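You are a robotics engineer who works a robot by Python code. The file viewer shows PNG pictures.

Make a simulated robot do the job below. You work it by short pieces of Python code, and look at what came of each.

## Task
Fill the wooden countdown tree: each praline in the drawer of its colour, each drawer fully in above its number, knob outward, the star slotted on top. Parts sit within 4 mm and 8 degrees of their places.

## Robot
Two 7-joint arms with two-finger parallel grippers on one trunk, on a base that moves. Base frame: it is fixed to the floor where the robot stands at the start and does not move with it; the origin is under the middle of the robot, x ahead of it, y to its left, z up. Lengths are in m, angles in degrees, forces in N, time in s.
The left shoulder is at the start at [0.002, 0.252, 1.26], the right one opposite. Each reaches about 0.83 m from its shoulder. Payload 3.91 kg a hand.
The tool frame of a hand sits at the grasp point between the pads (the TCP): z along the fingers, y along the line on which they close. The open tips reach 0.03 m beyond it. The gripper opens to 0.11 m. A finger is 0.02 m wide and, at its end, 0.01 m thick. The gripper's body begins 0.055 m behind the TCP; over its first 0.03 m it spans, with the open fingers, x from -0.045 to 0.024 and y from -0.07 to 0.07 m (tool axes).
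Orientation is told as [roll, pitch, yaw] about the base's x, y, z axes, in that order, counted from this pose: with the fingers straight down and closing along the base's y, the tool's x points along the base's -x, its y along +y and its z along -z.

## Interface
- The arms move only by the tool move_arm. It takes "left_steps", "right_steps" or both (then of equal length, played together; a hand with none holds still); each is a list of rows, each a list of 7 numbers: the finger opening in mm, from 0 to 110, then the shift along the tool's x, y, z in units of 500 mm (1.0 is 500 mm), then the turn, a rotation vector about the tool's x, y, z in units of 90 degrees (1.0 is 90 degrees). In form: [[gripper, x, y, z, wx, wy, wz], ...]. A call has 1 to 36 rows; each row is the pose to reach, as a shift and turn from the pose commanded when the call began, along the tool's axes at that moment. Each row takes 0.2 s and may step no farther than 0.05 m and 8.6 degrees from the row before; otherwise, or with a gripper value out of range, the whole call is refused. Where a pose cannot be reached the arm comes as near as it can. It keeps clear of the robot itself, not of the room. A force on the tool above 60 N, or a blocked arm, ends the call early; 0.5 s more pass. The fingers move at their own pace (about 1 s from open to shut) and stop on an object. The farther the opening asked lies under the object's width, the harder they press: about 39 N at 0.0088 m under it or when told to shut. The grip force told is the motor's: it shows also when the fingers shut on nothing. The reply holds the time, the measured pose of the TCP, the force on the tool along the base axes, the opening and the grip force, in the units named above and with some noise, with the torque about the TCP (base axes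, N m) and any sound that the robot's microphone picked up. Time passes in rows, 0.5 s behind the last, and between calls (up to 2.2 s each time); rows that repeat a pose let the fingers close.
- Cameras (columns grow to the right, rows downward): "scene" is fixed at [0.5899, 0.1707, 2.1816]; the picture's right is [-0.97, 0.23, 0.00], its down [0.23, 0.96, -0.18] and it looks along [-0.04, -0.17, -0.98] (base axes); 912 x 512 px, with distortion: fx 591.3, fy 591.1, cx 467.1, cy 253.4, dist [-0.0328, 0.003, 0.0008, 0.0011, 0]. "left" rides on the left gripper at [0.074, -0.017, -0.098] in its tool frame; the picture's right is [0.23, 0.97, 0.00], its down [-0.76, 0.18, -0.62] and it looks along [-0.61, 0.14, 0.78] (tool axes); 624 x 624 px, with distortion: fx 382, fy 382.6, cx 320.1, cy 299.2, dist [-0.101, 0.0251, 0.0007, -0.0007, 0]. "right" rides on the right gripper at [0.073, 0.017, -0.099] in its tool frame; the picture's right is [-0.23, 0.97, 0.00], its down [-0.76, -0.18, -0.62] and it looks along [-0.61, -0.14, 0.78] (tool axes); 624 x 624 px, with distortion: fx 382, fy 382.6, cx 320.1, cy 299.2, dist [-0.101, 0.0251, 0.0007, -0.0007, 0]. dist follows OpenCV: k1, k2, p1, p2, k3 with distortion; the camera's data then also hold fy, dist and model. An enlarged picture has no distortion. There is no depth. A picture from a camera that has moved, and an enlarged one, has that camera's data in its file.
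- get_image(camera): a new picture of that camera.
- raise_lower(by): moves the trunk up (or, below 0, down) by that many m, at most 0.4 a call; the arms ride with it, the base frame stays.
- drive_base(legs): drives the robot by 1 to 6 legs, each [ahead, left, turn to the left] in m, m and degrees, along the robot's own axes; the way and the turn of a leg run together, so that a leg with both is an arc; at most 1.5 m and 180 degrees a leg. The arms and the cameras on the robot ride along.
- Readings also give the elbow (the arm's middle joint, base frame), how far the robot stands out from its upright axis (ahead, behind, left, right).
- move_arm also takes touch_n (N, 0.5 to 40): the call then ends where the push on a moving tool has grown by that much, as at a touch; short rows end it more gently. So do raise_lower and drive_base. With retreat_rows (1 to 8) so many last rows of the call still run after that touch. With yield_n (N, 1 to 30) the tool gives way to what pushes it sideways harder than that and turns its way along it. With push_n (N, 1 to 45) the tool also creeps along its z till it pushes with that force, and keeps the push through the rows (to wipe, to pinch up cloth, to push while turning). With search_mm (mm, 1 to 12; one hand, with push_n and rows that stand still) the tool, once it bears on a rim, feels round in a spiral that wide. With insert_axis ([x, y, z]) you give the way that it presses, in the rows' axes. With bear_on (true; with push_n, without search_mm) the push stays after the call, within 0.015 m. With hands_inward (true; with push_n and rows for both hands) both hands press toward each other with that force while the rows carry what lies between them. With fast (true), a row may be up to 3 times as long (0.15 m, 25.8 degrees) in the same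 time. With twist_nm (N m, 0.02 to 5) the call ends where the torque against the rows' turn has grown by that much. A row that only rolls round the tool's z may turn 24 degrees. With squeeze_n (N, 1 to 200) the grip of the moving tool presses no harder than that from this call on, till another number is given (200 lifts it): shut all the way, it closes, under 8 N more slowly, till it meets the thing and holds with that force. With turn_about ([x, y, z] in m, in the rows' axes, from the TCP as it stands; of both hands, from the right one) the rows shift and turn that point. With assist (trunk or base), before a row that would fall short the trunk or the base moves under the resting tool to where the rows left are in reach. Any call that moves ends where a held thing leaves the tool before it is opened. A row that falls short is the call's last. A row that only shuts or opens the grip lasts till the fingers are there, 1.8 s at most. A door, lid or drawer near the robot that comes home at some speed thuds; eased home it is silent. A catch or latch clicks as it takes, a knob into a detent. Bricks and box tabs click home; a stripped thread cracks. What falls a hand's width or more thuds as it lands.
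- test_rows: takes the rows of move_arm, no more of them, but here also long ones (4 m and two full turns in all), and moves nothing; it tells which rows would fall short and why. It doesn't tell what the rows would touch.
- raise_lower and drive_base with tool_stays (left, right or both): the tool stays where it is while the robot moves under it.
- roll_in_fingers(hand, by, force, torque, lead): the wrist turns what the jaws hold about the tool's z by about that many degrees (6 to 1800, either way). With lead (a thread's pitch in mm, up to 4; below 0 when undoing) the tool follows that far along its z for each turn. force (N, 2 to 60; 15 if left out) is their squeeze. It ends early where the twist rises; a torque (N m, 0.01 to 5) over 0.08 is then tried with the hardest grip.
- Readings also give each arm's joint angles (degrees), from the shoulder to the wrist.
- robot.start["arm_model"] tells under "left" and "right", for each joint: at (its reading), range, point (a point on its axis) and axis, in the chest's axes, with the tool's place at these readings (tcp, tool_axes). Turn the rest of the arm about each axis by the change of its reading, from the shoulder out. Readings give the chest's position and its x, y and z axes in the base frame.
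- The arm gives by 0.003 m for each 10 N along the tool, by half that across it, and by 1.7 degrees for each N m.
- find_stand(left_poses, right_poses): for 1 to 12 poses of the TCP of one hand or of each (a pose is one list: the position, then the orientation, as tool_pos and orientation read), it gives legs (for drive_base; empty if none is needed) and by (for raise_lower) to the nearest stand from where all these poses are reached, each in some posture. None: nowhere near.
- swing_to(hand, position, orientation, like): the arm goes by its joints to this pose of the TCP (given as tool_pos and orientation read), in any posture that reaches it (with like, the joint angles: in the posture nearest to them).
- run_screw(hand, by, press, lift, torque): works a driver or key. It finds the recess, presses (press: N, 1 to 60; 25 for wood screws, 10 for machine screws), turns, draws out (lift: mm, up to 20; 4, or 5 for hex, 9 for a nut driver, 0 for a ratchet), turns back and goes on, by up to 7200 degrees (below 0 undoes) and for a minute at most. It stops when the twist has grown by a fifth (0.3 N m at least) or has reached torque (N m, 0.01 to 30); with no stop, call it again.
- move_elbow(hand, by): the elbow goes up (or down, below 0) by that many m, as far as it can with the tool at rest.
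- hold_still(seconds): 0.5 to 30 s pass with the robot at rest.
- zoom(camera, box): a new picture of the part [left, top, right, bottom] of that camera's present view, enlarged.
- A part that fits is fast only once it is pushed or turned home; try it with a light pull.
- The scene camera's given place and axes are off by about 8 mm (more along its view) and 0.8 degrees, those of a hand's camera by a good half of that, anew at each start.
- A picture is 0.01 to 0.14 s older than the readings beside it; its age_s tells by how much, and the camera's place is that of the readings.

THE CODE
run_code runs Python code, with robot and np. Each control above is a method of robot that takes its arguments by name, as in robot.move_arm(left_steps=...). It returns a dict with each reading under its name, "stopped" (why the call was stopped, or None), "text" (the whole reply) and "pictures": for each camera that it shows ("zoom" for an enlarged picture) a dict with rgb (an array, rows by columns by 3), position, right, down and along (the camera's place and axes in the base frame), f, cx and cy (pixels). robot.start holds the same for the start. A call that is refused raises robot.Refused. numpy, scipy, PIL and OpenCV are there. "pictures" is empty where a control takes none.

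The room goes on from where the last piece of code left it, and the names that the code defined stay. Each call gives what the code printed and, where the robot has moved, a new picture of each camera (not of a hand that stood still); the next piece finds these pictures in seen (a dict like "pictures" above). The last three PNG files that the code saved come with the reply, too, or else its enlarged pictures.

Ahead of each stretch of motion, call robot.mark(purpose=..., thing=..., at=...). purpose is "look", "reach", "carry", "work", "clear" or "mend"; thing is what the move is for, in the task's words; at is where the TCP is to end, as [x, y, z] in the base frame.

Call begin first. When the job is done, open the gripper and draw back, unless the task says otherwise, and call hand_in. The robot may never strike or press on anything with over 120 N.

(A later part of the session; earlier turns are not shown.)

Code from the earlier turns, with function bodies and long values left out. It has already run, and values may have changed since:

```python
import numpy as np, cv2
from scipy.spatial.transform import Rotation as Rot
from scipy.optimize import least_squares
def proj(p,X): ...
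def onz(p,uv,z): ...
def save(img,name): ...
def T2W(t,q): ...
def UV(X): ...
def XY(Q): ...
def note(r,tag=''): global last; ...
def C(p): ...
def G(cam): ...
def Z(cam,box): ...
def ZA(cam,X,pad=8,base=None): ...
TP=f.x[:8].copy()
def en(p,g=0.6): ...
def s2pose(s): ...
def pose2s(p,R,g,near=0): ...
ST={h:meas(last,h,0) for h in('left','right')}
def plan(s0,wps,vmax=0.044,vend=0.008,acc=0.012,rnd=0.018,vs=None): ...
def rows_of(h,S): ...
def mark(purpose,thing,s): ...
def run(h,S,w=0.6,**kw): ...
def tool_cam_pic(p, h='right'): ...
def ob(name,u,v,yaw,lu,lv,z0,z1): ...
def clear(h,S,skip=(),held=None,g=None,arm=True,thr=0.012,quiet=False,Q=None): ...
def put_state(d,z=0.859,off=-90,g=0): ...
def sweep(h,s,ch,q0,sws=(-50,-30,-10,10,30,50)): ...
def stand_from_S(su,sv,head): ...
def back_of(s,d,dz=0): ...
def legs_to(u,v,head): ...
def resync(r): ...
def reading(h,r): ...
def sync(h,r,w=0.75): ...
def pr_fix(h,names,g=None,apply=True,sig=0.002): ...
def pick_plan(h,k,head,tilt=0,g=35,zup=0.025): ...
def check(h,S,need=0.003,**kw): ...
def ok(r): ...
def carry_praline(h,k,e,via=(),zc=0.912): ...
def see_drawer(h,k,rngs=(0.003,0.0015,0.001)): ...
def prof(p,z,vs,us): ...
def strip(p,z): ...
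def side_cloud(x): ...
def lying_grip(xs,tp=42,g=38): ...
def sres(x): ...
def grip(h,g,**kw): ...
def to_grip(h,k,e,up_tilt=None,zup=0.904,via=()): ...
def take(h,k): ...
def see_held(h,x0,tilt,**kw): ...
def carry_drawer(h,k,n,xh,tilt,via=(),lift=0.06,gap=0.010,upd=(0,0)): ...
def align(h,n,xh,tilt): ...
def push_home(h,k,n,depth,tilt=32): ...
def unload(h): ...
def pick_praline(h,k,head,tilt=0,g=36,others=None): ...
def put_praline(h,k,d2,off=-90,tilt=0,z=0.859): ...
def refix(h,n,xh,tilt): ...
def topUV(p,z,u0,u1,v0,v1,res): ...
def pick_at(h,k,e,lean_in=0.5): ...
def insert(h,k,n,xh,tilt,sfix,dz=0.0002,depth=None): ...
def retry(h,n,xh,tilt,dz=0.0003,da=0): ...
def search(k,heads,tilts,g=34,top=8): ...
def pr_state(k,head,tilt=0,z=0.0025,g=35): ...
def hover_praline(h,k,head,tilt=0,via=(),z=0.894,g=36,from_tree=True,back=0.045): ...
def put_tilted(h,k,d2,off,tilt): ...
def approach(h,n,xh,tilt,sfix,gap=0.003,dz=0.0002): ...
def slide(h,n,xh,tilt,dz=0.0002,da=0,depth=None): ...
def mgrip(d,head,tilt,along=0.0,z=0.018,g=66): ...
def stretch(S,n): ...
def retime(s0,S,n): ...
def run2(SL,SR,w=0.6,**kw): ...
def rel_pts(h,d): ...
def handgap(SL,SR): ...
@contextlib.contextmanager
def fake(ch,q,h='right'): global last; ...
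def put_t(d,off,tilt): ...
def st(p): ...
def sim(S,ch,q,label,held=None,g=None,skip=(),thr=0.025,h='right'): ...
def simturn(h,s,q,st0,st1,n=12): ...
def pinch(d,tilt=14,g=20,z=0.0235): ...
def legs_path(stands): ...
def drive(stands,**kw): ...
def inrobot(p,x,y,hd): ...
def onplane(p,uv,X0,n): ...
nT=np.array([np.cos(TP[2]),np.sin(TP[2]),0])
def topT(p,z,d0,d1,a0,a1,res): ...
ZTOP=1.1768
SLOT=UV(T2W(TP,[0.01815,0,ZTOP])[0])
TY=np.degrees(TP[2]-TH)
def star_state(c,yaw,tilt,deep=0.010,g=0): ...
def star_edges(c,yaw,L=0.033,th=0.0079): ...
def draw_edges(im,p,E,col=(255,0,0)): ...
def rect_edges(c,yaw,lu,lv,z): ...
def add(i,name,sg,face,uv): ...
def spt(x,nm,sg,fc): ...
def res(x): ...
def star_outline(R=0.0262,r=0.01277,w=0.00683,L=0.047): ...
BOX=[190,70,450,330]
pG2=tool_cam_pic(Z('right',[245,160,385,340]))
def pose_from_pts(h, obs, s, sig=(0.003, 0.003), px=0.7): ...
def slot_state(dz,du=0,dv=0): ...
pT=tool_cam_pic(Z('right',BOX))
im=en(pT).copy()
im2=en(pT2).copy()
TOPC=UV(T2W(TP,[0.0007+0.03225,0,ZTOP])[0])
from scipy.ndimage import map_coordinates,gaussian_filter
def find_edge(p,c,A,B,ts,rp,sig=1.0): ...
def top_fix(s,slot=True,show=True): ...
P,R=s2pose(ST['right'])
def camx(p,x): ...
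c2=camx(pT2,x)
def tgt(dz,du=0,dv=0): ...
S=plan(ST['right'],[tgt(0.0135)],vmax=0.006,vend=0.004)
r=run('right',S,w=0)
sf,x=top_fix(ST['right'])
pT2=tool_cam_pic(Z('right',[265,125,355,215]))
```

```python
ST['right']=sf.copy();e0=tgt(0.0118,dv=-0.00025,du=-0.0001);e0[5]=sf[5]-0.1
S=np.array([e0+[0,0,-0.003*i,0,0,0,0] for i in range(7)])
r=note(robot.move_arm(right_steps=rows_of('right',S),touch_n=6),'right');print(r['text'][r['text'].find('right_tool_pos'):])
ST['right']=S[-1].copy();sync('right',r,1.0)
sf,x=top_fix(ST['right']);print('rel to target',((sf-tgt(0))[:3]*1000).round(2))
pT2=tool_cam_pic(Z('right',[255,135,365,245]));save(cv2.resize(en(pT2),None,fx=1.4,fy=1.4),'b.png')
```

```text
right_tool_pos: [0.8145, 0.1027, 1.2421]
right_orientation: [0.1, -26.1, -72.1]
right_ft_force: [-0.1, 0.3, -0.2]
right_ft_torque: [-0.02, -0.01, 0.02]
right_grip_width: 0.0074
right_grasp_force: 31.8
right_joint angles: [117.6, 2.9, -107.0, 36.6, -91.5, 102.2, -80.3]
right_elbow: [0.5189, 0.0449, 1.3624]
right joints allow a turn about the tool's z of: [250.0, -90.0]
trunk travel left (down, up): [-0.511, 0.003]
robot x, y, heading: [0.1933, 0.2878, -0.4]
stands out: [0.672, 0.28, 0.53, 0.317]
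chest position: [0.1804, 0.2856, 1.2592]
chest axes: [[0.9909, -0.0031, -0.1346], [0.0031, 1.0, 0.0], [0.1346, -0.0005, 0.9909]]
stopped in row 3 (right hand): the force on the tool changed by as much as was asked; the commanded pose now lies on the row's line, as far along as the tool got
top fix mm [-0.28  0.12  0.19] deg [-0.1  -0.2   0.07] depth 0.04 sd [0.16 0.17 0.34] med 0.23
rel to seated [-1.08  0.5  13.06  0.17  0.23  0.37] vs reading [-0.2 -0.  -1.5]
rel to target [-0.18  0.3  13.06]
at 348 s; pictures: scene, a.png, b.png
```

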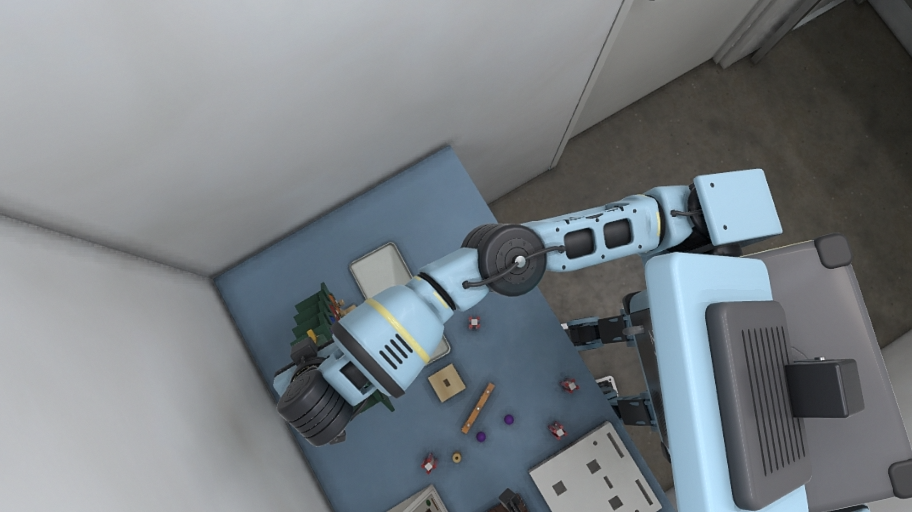

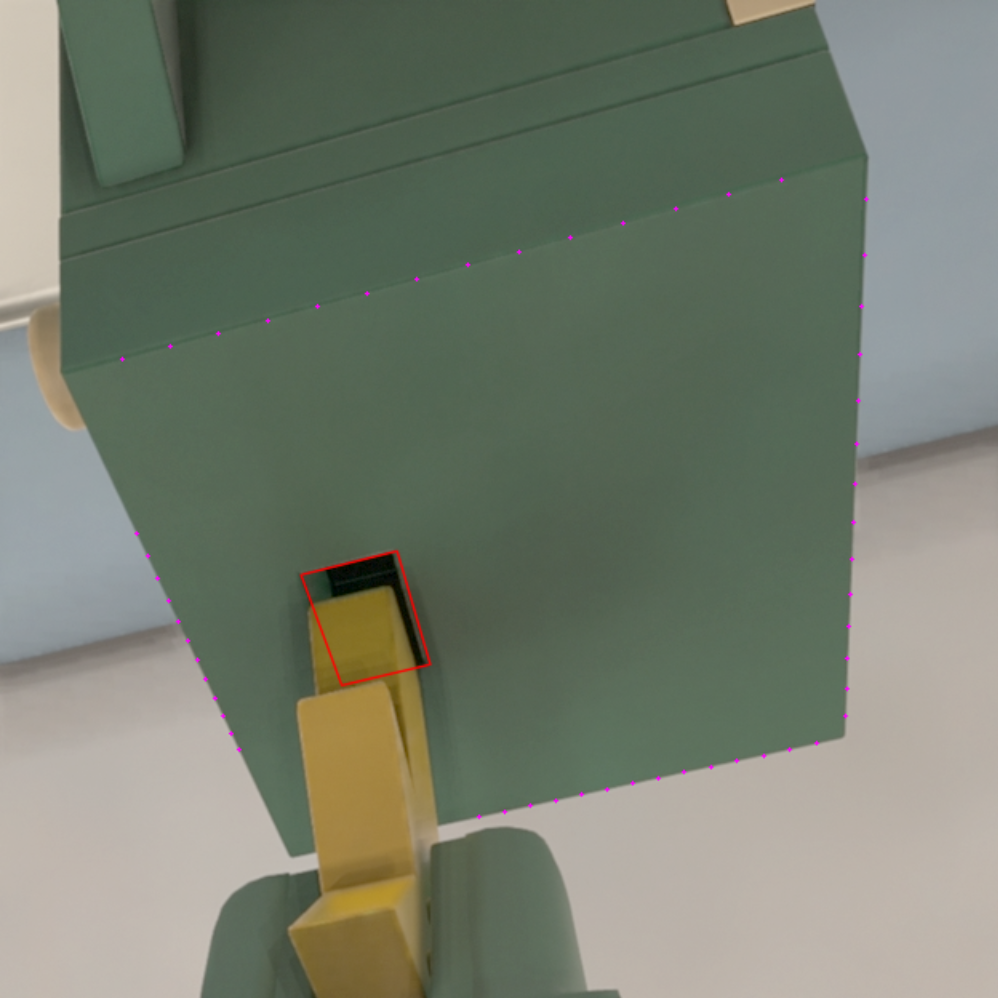

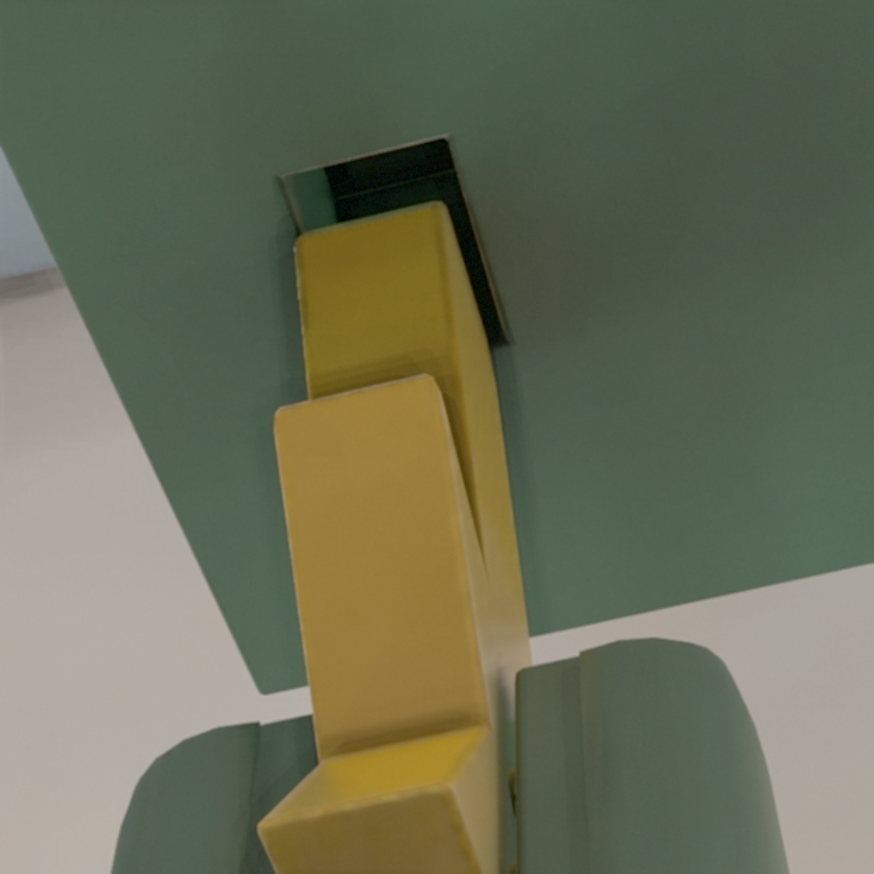

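```python
P,R=s2pose(ST['right']);c2=camx(pT2,x)
for nm,q in(('slot near-',(281,178)),('slot near+',(450,135)),('slot far+',(512,346)),('peg near-',(297,236)),('peg near+',(443,201))):
    print(nm,[((UV(onz(c2,np.array(q)/1.4,ZTOP+dz))-SLOT)[:2]*1000).round(2) for dz in(0,0.001)])
print('cam',((UV(c2['position'])-SLOT)*1000).round(1))
# the star's other edges, on its own face planes
for nm,q,fc in(('leg-',(275,412),-1),('leg+',(434,375),1),('arm-',(258,826),-1),('arm+',(451,787),1)):
    print(nm,((UV(onplane(c2,np.array(q)/1.4,XY(np.r_[sf[0]+0.0003+fc*0.0037,sf[1],1.2]),nT))-sf[:3])*1000).round(2))
save(cv2.resize(np.hstack([en(pG2),en(tool_cam_pic(Z('right',[245,160,385,340])))]),None,fx=1.4,fy=1.4),'a.png')
```

```text
slot near- [array([-4.68,  7.56]), array([-4.51,  8.49])]
slot near+ [array([4.33, 7.78]), array([4.42, 8.7 ])]
slot far+ [array([ 4.58, -7.8 ]), array([ 4.67, -6.74])]
peg near- [array([-4.88,  3.52]), array([-4.71,  4.48])]
peg near+ [array([3.06, 3.6 ]), array([3.17, 4.56])]
cam [ 15.2 117.4 118.6]
leg- [ -3.72  19.41 -13.11]
leg+ [  3.7   18.53 -14.01]
arm- [-3.89 30.09 17.03]
arm+ [ 3.53 28.87 16.19]
at 348 s; pictures: a.png
```

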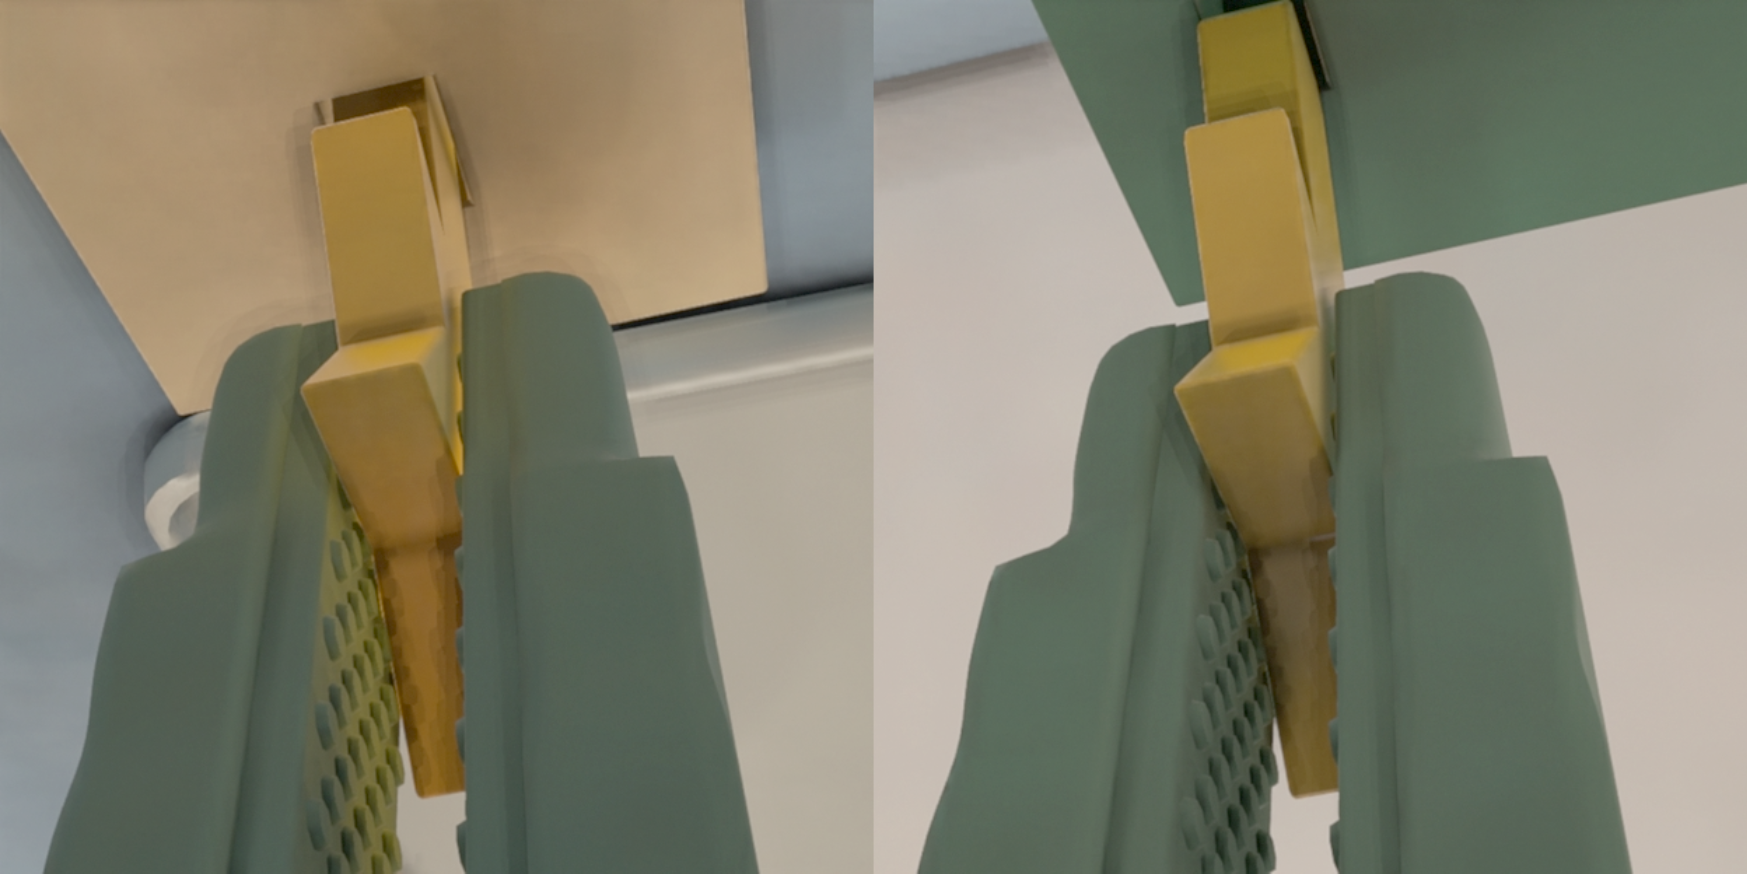

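```python
ST['right']=sf.copy();e0=sf.copy();e0[0]+=0.0007;e0[1]+=0.0003;e0[2]+=0.0003
S=np.array([e0+[0,0,-0.0025*i,0,0,0,0] for i in range(8)])
r=note(robot.move_arm(right_steps=rows_of('right',S),touch_n=8),'right');print(r['stopped'],r['right_ft_force'],r['right_ft_torque'],{k:v for k,v in r.items() if 'sound' in k or 'heard' in k})
ST['right']=S[-1].copy();sync('right',r,1.0)
sf,x=top_fix(ST['right']);print('rel to target',((sf-tgt(0))[:3]*1000).round(2))
pT2=tool_cam_pic(Z('right',[245,160,385,340]));save(cv2.resize(np.hstack([en(pG2),en(pT2)]),None,fx=1.4,fy=1.4),'b.png')
```

```text
stopped in row 4 (right hand): the force on the tool changed by as much as was asked; the commanded pose now lies on the row's line, as far along as the tool got [-0.8, 0.7, 0.2] [-0.03, 0.01, 0.01] {}
top fix mm [ 0.12 -0.01  0.4 ] deg [-0.04 -0.24 -0.  ] depth -0.0 sd [0.16 0.17 0.34] med 0.27
rel to seated [-0.15  0.46 12.96  0.15  0.21  0.43] vs reading [ 0.2 -0.1 -1.3]
rel to target [ 0.75  0.26 12.96]
at 349 s; pictures: scene, a.png, b.png
```

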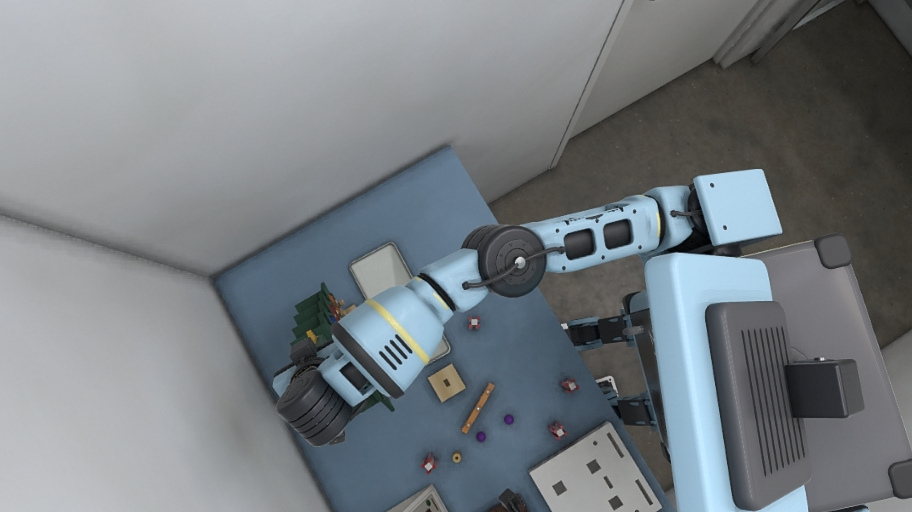

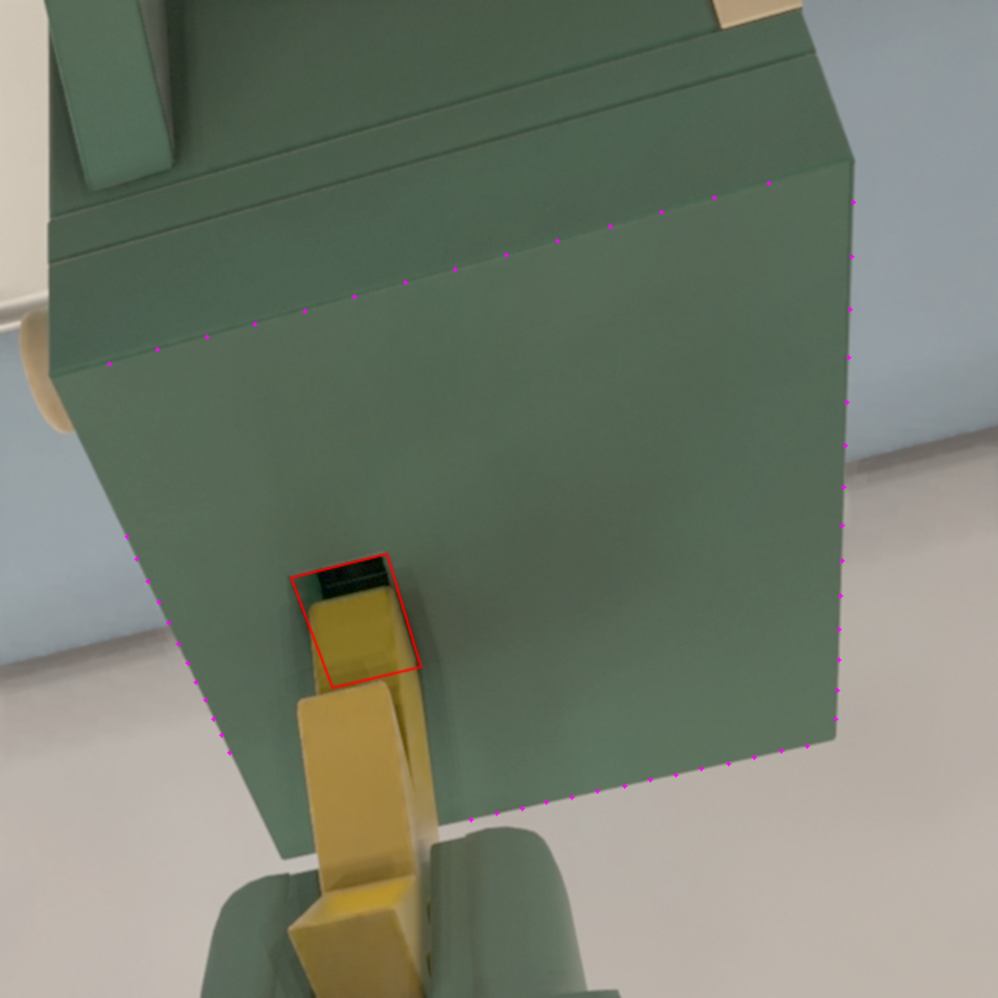

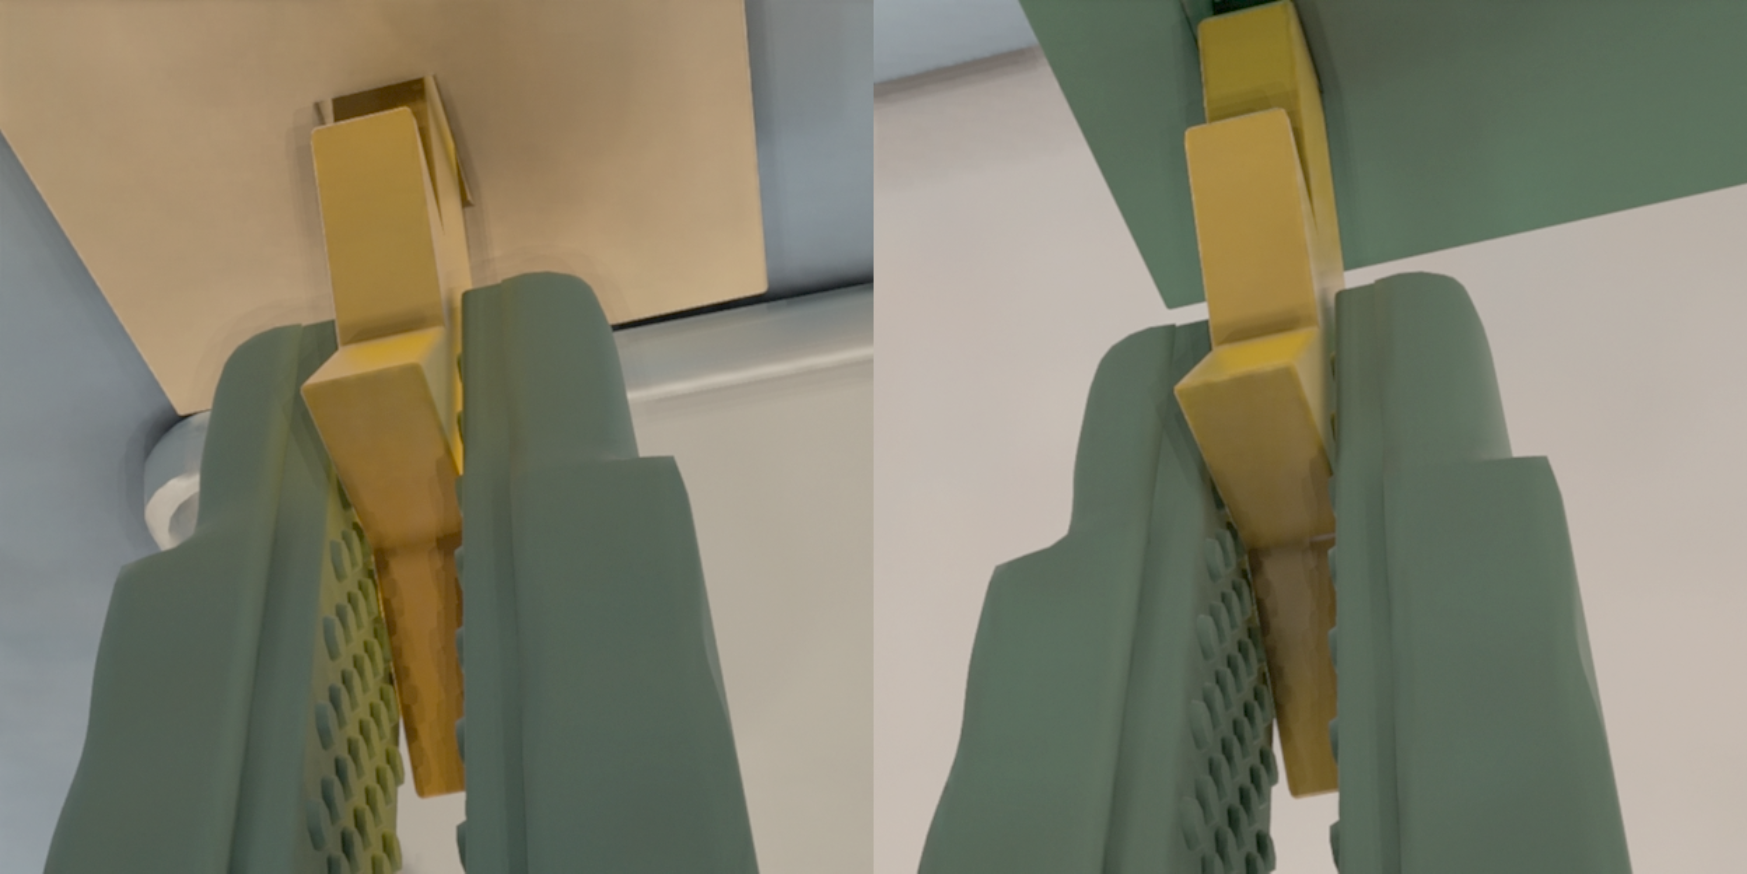

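```python
mark('mend','star',slot_state(0))
ST['right']=sf.copy();e0=sf.copy();e0[1]+=0.0022;e0[2]+=0.0004
r=run('right',e0[None],w=0);ok(r)
sf,x=top_fix(ST['right']);P,R=s2pose(ST['right'])
pT2=tool_cam_pic(Z('right',[265,125,355,215]));c2=camx(pT2,x);save(cv2.resize(en(pT2),None,fx=1.4,fy=1.4),'b.png')
```

```text
t 350.0 at [  0.8081  -0.1504   1.2131 -88.9062  26.       0.0899   7.4   ] d [-2.1 -1.6  0.4  0.  -0.1 -0.3] F [0.2, 0.9, 0.1] grip 31.7 q [ 118    3 -107   37  -92  102  -80] elbow [ 0.508 -0.107  1.364] sw 21 
top fix mm [-1.   -0.17 -0.38] deg [ 0.01 -0.09  0.05] depth -0.05 sd [0.15 0.18 0.35] med 0.21
rel to seated [-1.1   2.5  12.98  0.2   0.21  0.52] vs reading [ 0.5  0.5 -0.8]
at 350 s; pictures: scene, a.png, b.png
```

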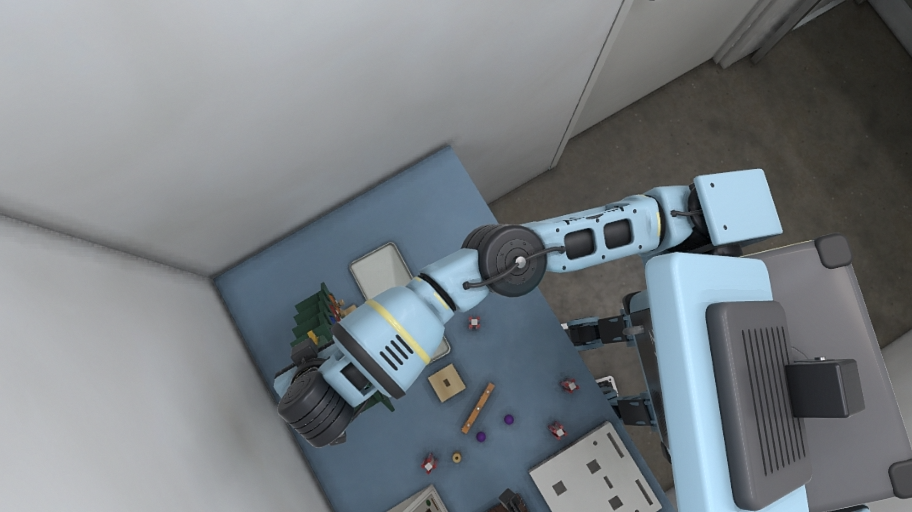

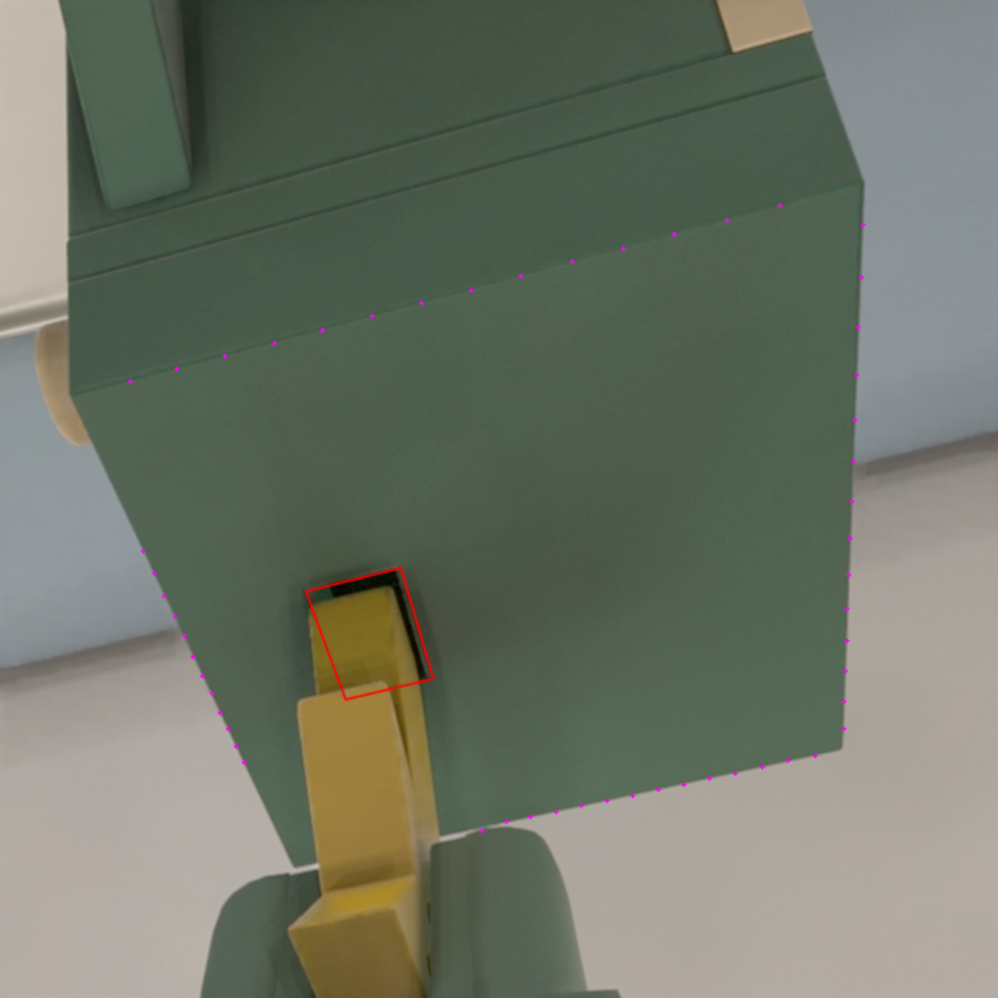

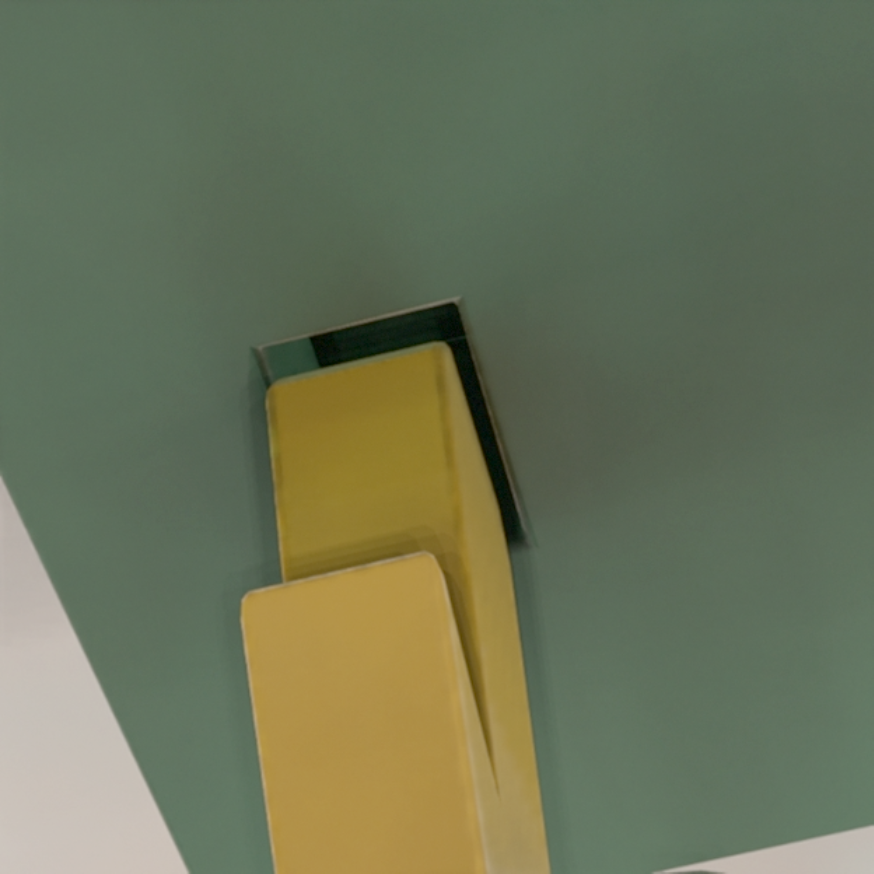

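```python
P,R=s2pose(sf);ax=(R.T@np.array([0,0,-1.])).round(4).tolist();print(ax)
mark('work','star',slot_state(0))
r=note(robot.move_arm(right_steps=[[0,0,0,0,0,0,0]]*5,push_n=12,search_mm=2.5,insert_axis=ax),'right');t=r['text'];print(t[t.find('right_tool_pos'):])
sync('right',r,1.0)
sf,x=top_fix(ST['right'])
pT2=tool_cam_pic(Z('right',[245,160,385,340]));save(cv2.resize(np.hstack([en(pG2),en(pT2)]),None,fx=1.4,fy=1.4),'b.png')
```

```text
[0.4397, -0.0092, 0.8981]
right_tool_pos: [0.8171, 0.1045, 1.2263]
right_orientation: [-1.9, -26.0, -70.8]
right_ft_force: [-5.8, -0.5, 1.0]
right_mean force: [0.91, -0.09, 6.88]
right_ft_torque: [-0.02, 0.27, -0.08]
right_grip_width: 0.0074
right_grasp_force: 31.9
right_joint angles: [115.7, 0.8, -107.3, 32.6, -92.0, 102.4, -82.8]
right_elbow: [0.5182, 0.0561, 1.3488]
right joints allow a turn about the tool's z of: [250.0, -90.0]
the right tool went since the first touch: [0.0029, 0.0004, 0.0]
trunk travel left (down, up): [-0.511, 0.003]
robot x, y, heading: [0.1933, 0.2878, -0.4]
stands out: [0.676, 0.28, 0.53, 0.314]
chest position: [0.1783, 0.2851, 1.2611]
chest axes: [[0.9909, -0.003, -0.1343], [0.0031, 1.0, 0.0002], [0.1343, -0.0006, 0.9909]]
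stopped in row 5 (right hand): it sank and bears again, or is held from two sides; the commanded pose is now the measured one
top fix mm [ 0.38  0.5  -0.2 ] deg [0.03 0.27 0.27] depth -0.05 sd [0.12 0.23 0.32] med 0.15
rel to seated [ 0.78  2.1  -1.11  0.67  0.15 -1.13] vs reading [ 0.3  0.4 -1.9]
at 359 s; pictures: scene, right, a.png, b.png
```

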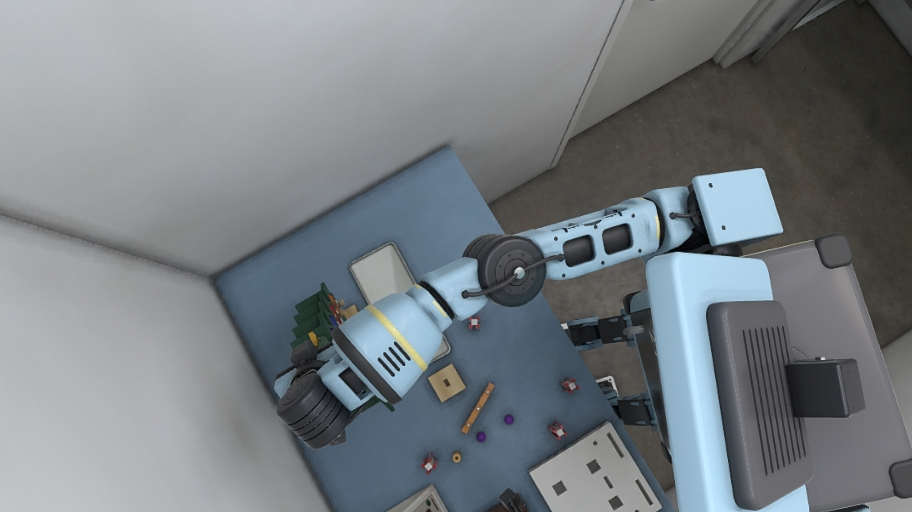

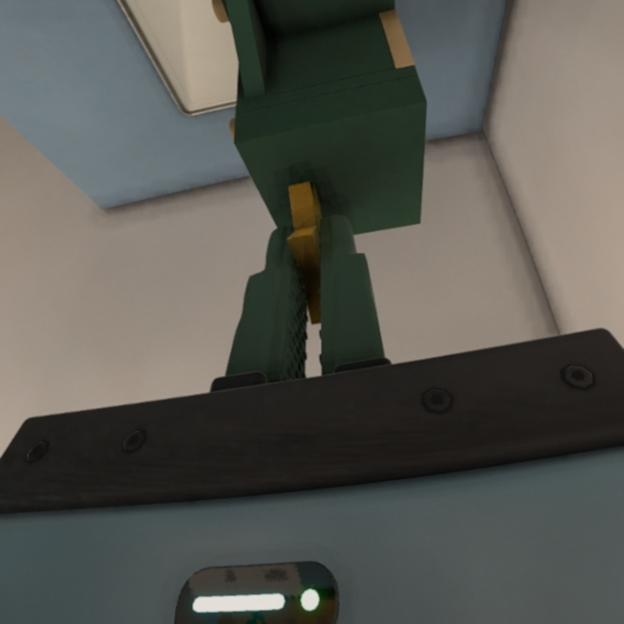

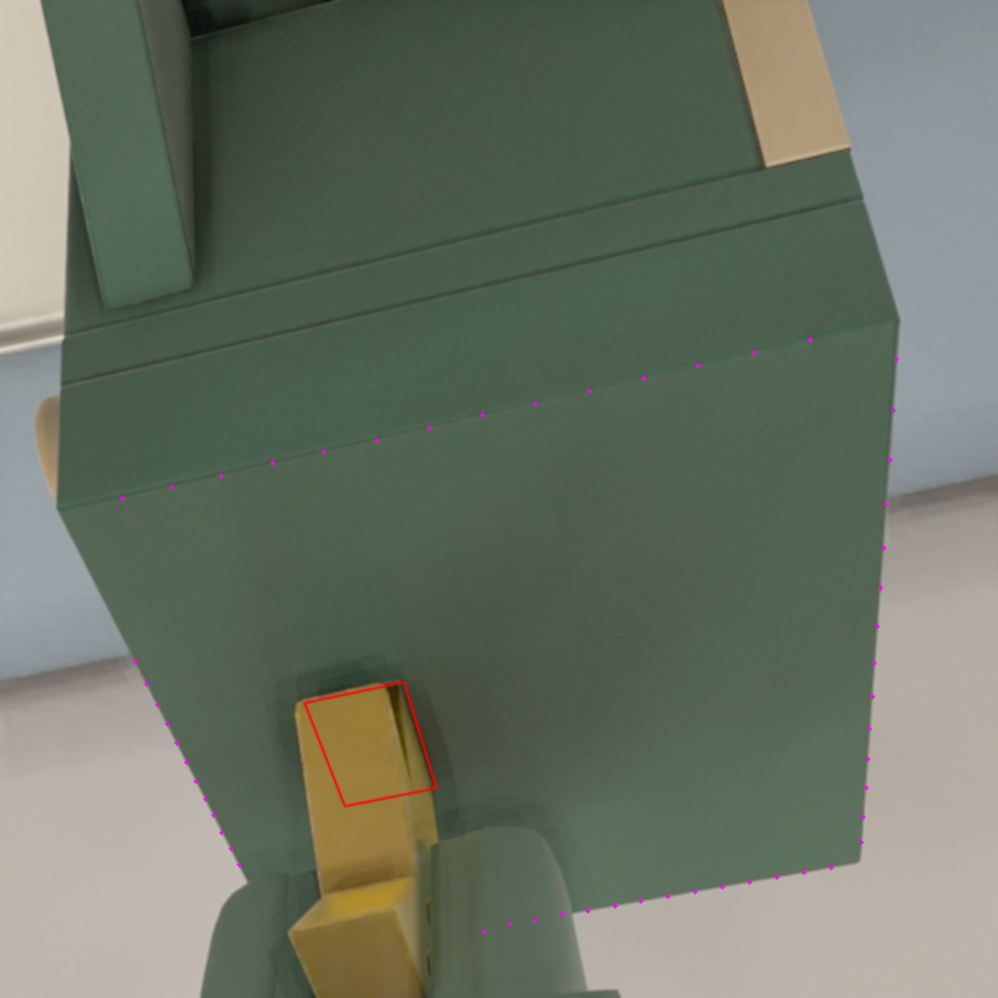

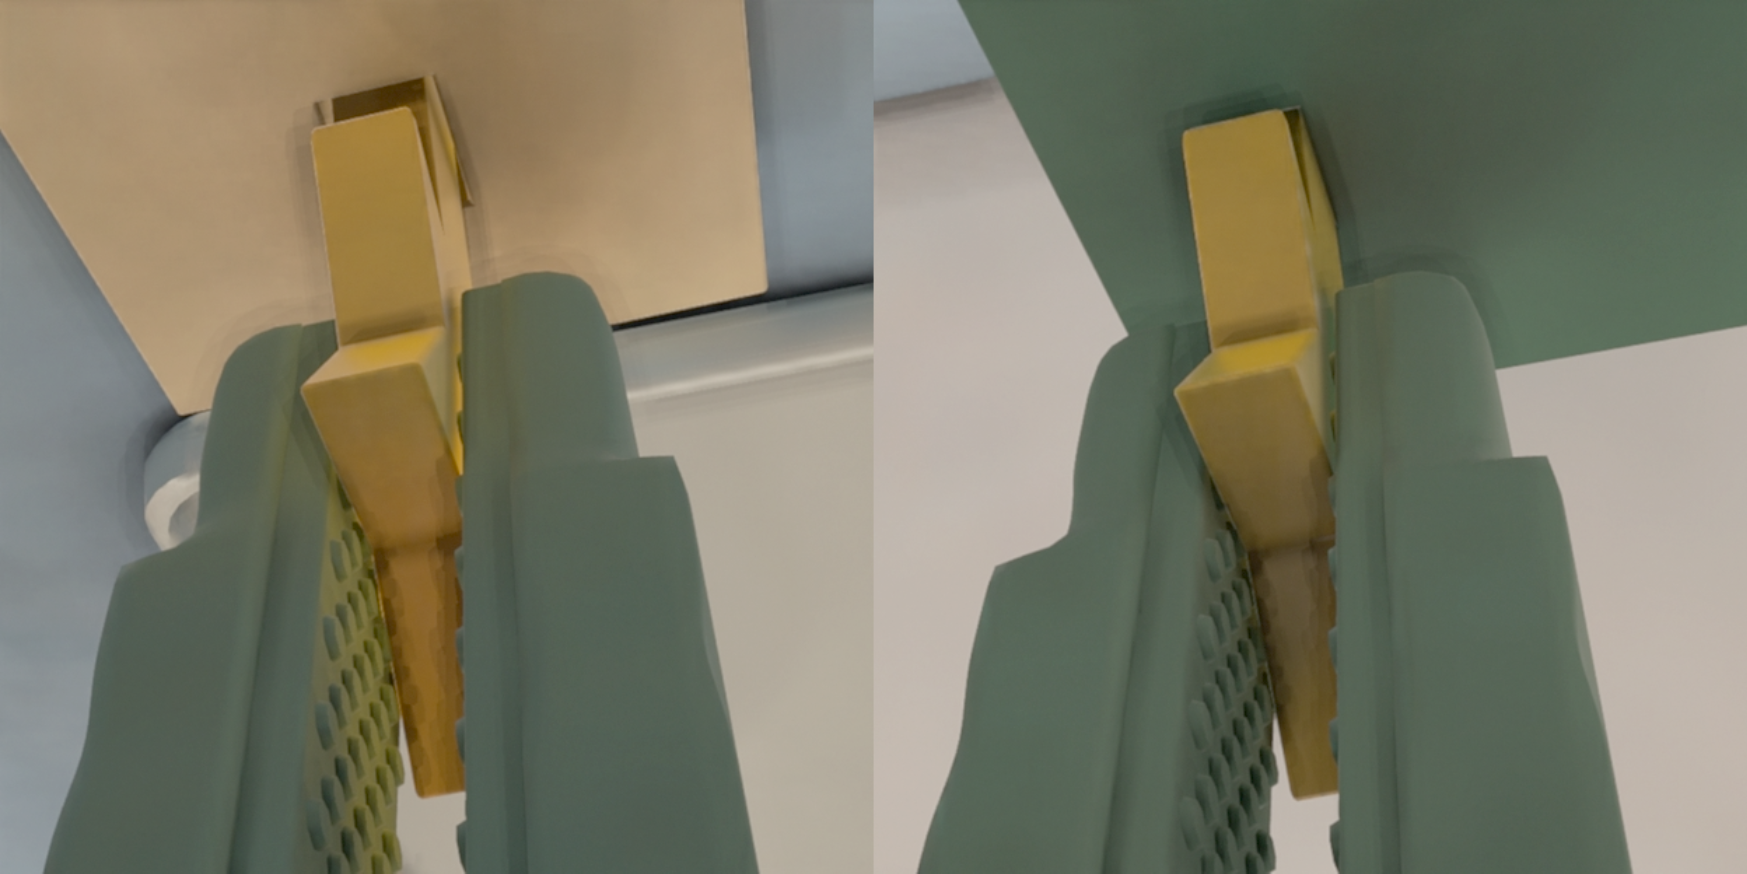

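```python
ST['right']=sf.copy();ST['right'][0]+=0.0006
ob('starT',SLOT[0],SLOT[1],TY,0.008,0.050,ZTOP,ZTOP+0.039);ob('starTtip',SLOT[0],SLOT[1],TY,0.008,0.015,ZTOP,ZTOP+0.057)
s=ST['right'].copy();w1=s.copy();w1[0]=SLOT[0]-0.0003;w1[1]+=0.065;w1[2]+=0.018;w1[5]=0
fin=np.array([0.66,-0.075,1.15,-89,20,0,40])
S=plan(s,[w1,np.array([0.75,-0.075,1.205,-89,24,0,40]),fin],rnd=0.012,vend=0.01,vs=[0.022,0.04,0.044]);S[:,6]=40
m=clear('right',S,thr=0.03,skip=('table',));hg=handgap([ST['left']]*len(S),S);t=robot.test_rows(right_steps=rows_of('right',S))['text'];print(m,hg.min(),t)
assert m>0.008 and hg.min()>50 and 'every row' in t
mark('clear','star',fin);r=grip('right',40);ok(r)
S=plan(ST['right'],[w1,np.array([0.75,-0.075,1.205,-89,24,0,40]),fin],rnd=0.012,vend=0.01,vs=[0.022,0.04,0.044]);S[:,6]=40
r=run('right',S);ok(r)
base=G('scene');zT2=ZA('scene',XY(np.array([[0.77,-0.2,1.178],[0.865,-0.1,1.2]])),2,base);save(en(zT2),'a.png')
save(topT(zT2,ZTOP,-0.01,0.08,-0.045,0.045,0.0001),'b.png')
```

```text
rows 9 pred q [ 119.   25. -101.   97.  -84.  102.  -40.] elbow [ 0.445 -0.223  1.367] min v,z -0.223 1.355 err 0.0
clear: [('fing-starT', 14.5, 0), ('fing-starTtip', 14.5, 0), ('fing-row3', 21.3, 0)]
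0.014527518763343749 143.0 every row is in reach
t 360.9 at [  0.8115  -0.151    1.1994 -87.9616  25.9067  -1.2594  39.6   ] d [-0.3 -1.6  1.1  0.4 -0.1 -0.1] F [-0.2, 0.2, -0.8] grip 0.0 q [ 116    2 -107   35  -92  102  -82] elbow [ 0.511 -0.105  1.354] sw 21 {'left_mean force': [0.27, 0.04, -0.05], 'right_mean force': [-0.05, 0.1, 0.12]}
t 363.3 at [  0.6629  -0.0783   1.1474 -89.1847  20.3     -0.0938  39.6   ] d [ 2.9 -3.3 -2.6 -0.2  0.3 -0.1] F [-0.1, 0.9, -0.6] grip 0.0 q [ 122   25 -106   97  -82   98  -41] elbow [ 0.443 -0.221  1.382] sw 19
at 363 s; pictures: scene, right, a.png, b.png
```

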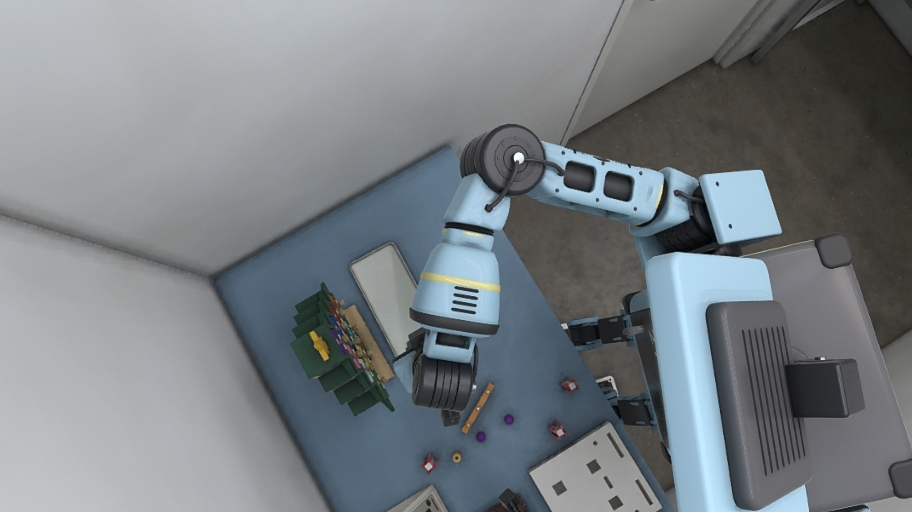

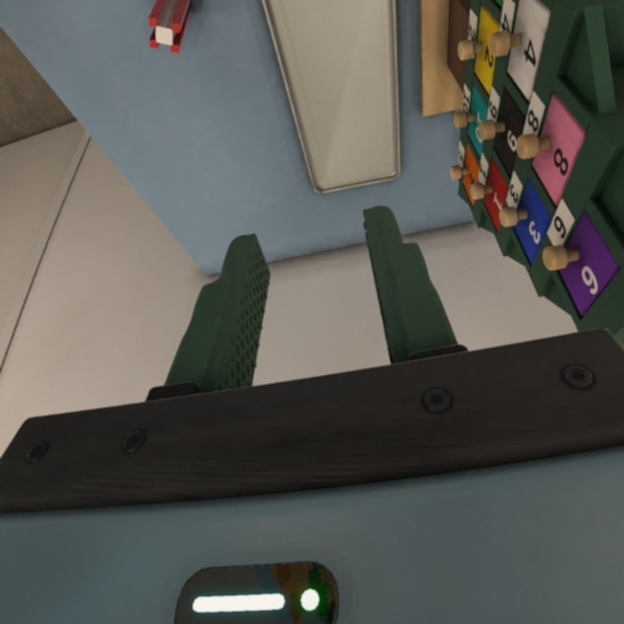

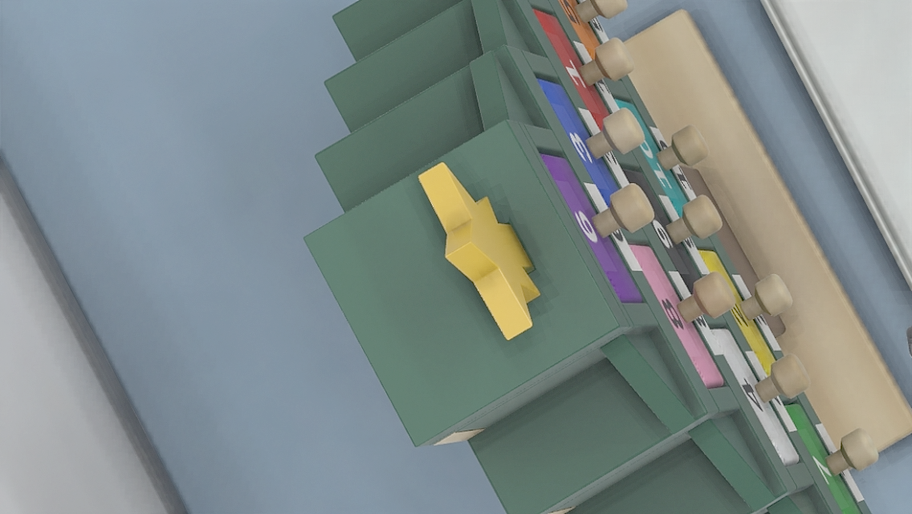

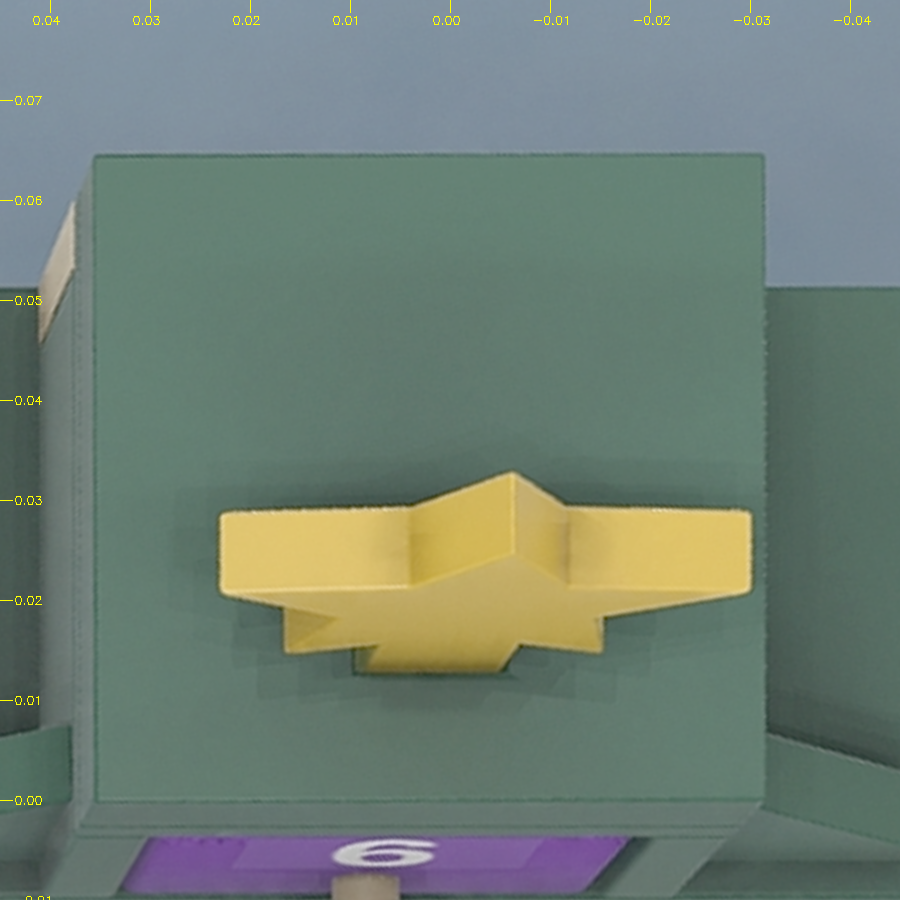

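```python
from PIL import Image
r = robot.get_image(camera="scene")
p = r["pictures"]["scene"]
Image.fromarray(p["rgb"]).resize((1824,1024), Image.LANCZOS).save("final_scene.png")
print(r["text"][:1500])
for cam in ("right","left"):
    rr = robot.get_image(camera=cam)
    Image.fromarray(rr["pictures"][cam]["rgb"]).save(f"final_{cam}.png")
```

```text
taken
at 363 s; pictures: final_scene.png, final_right.png, final_left.png
```

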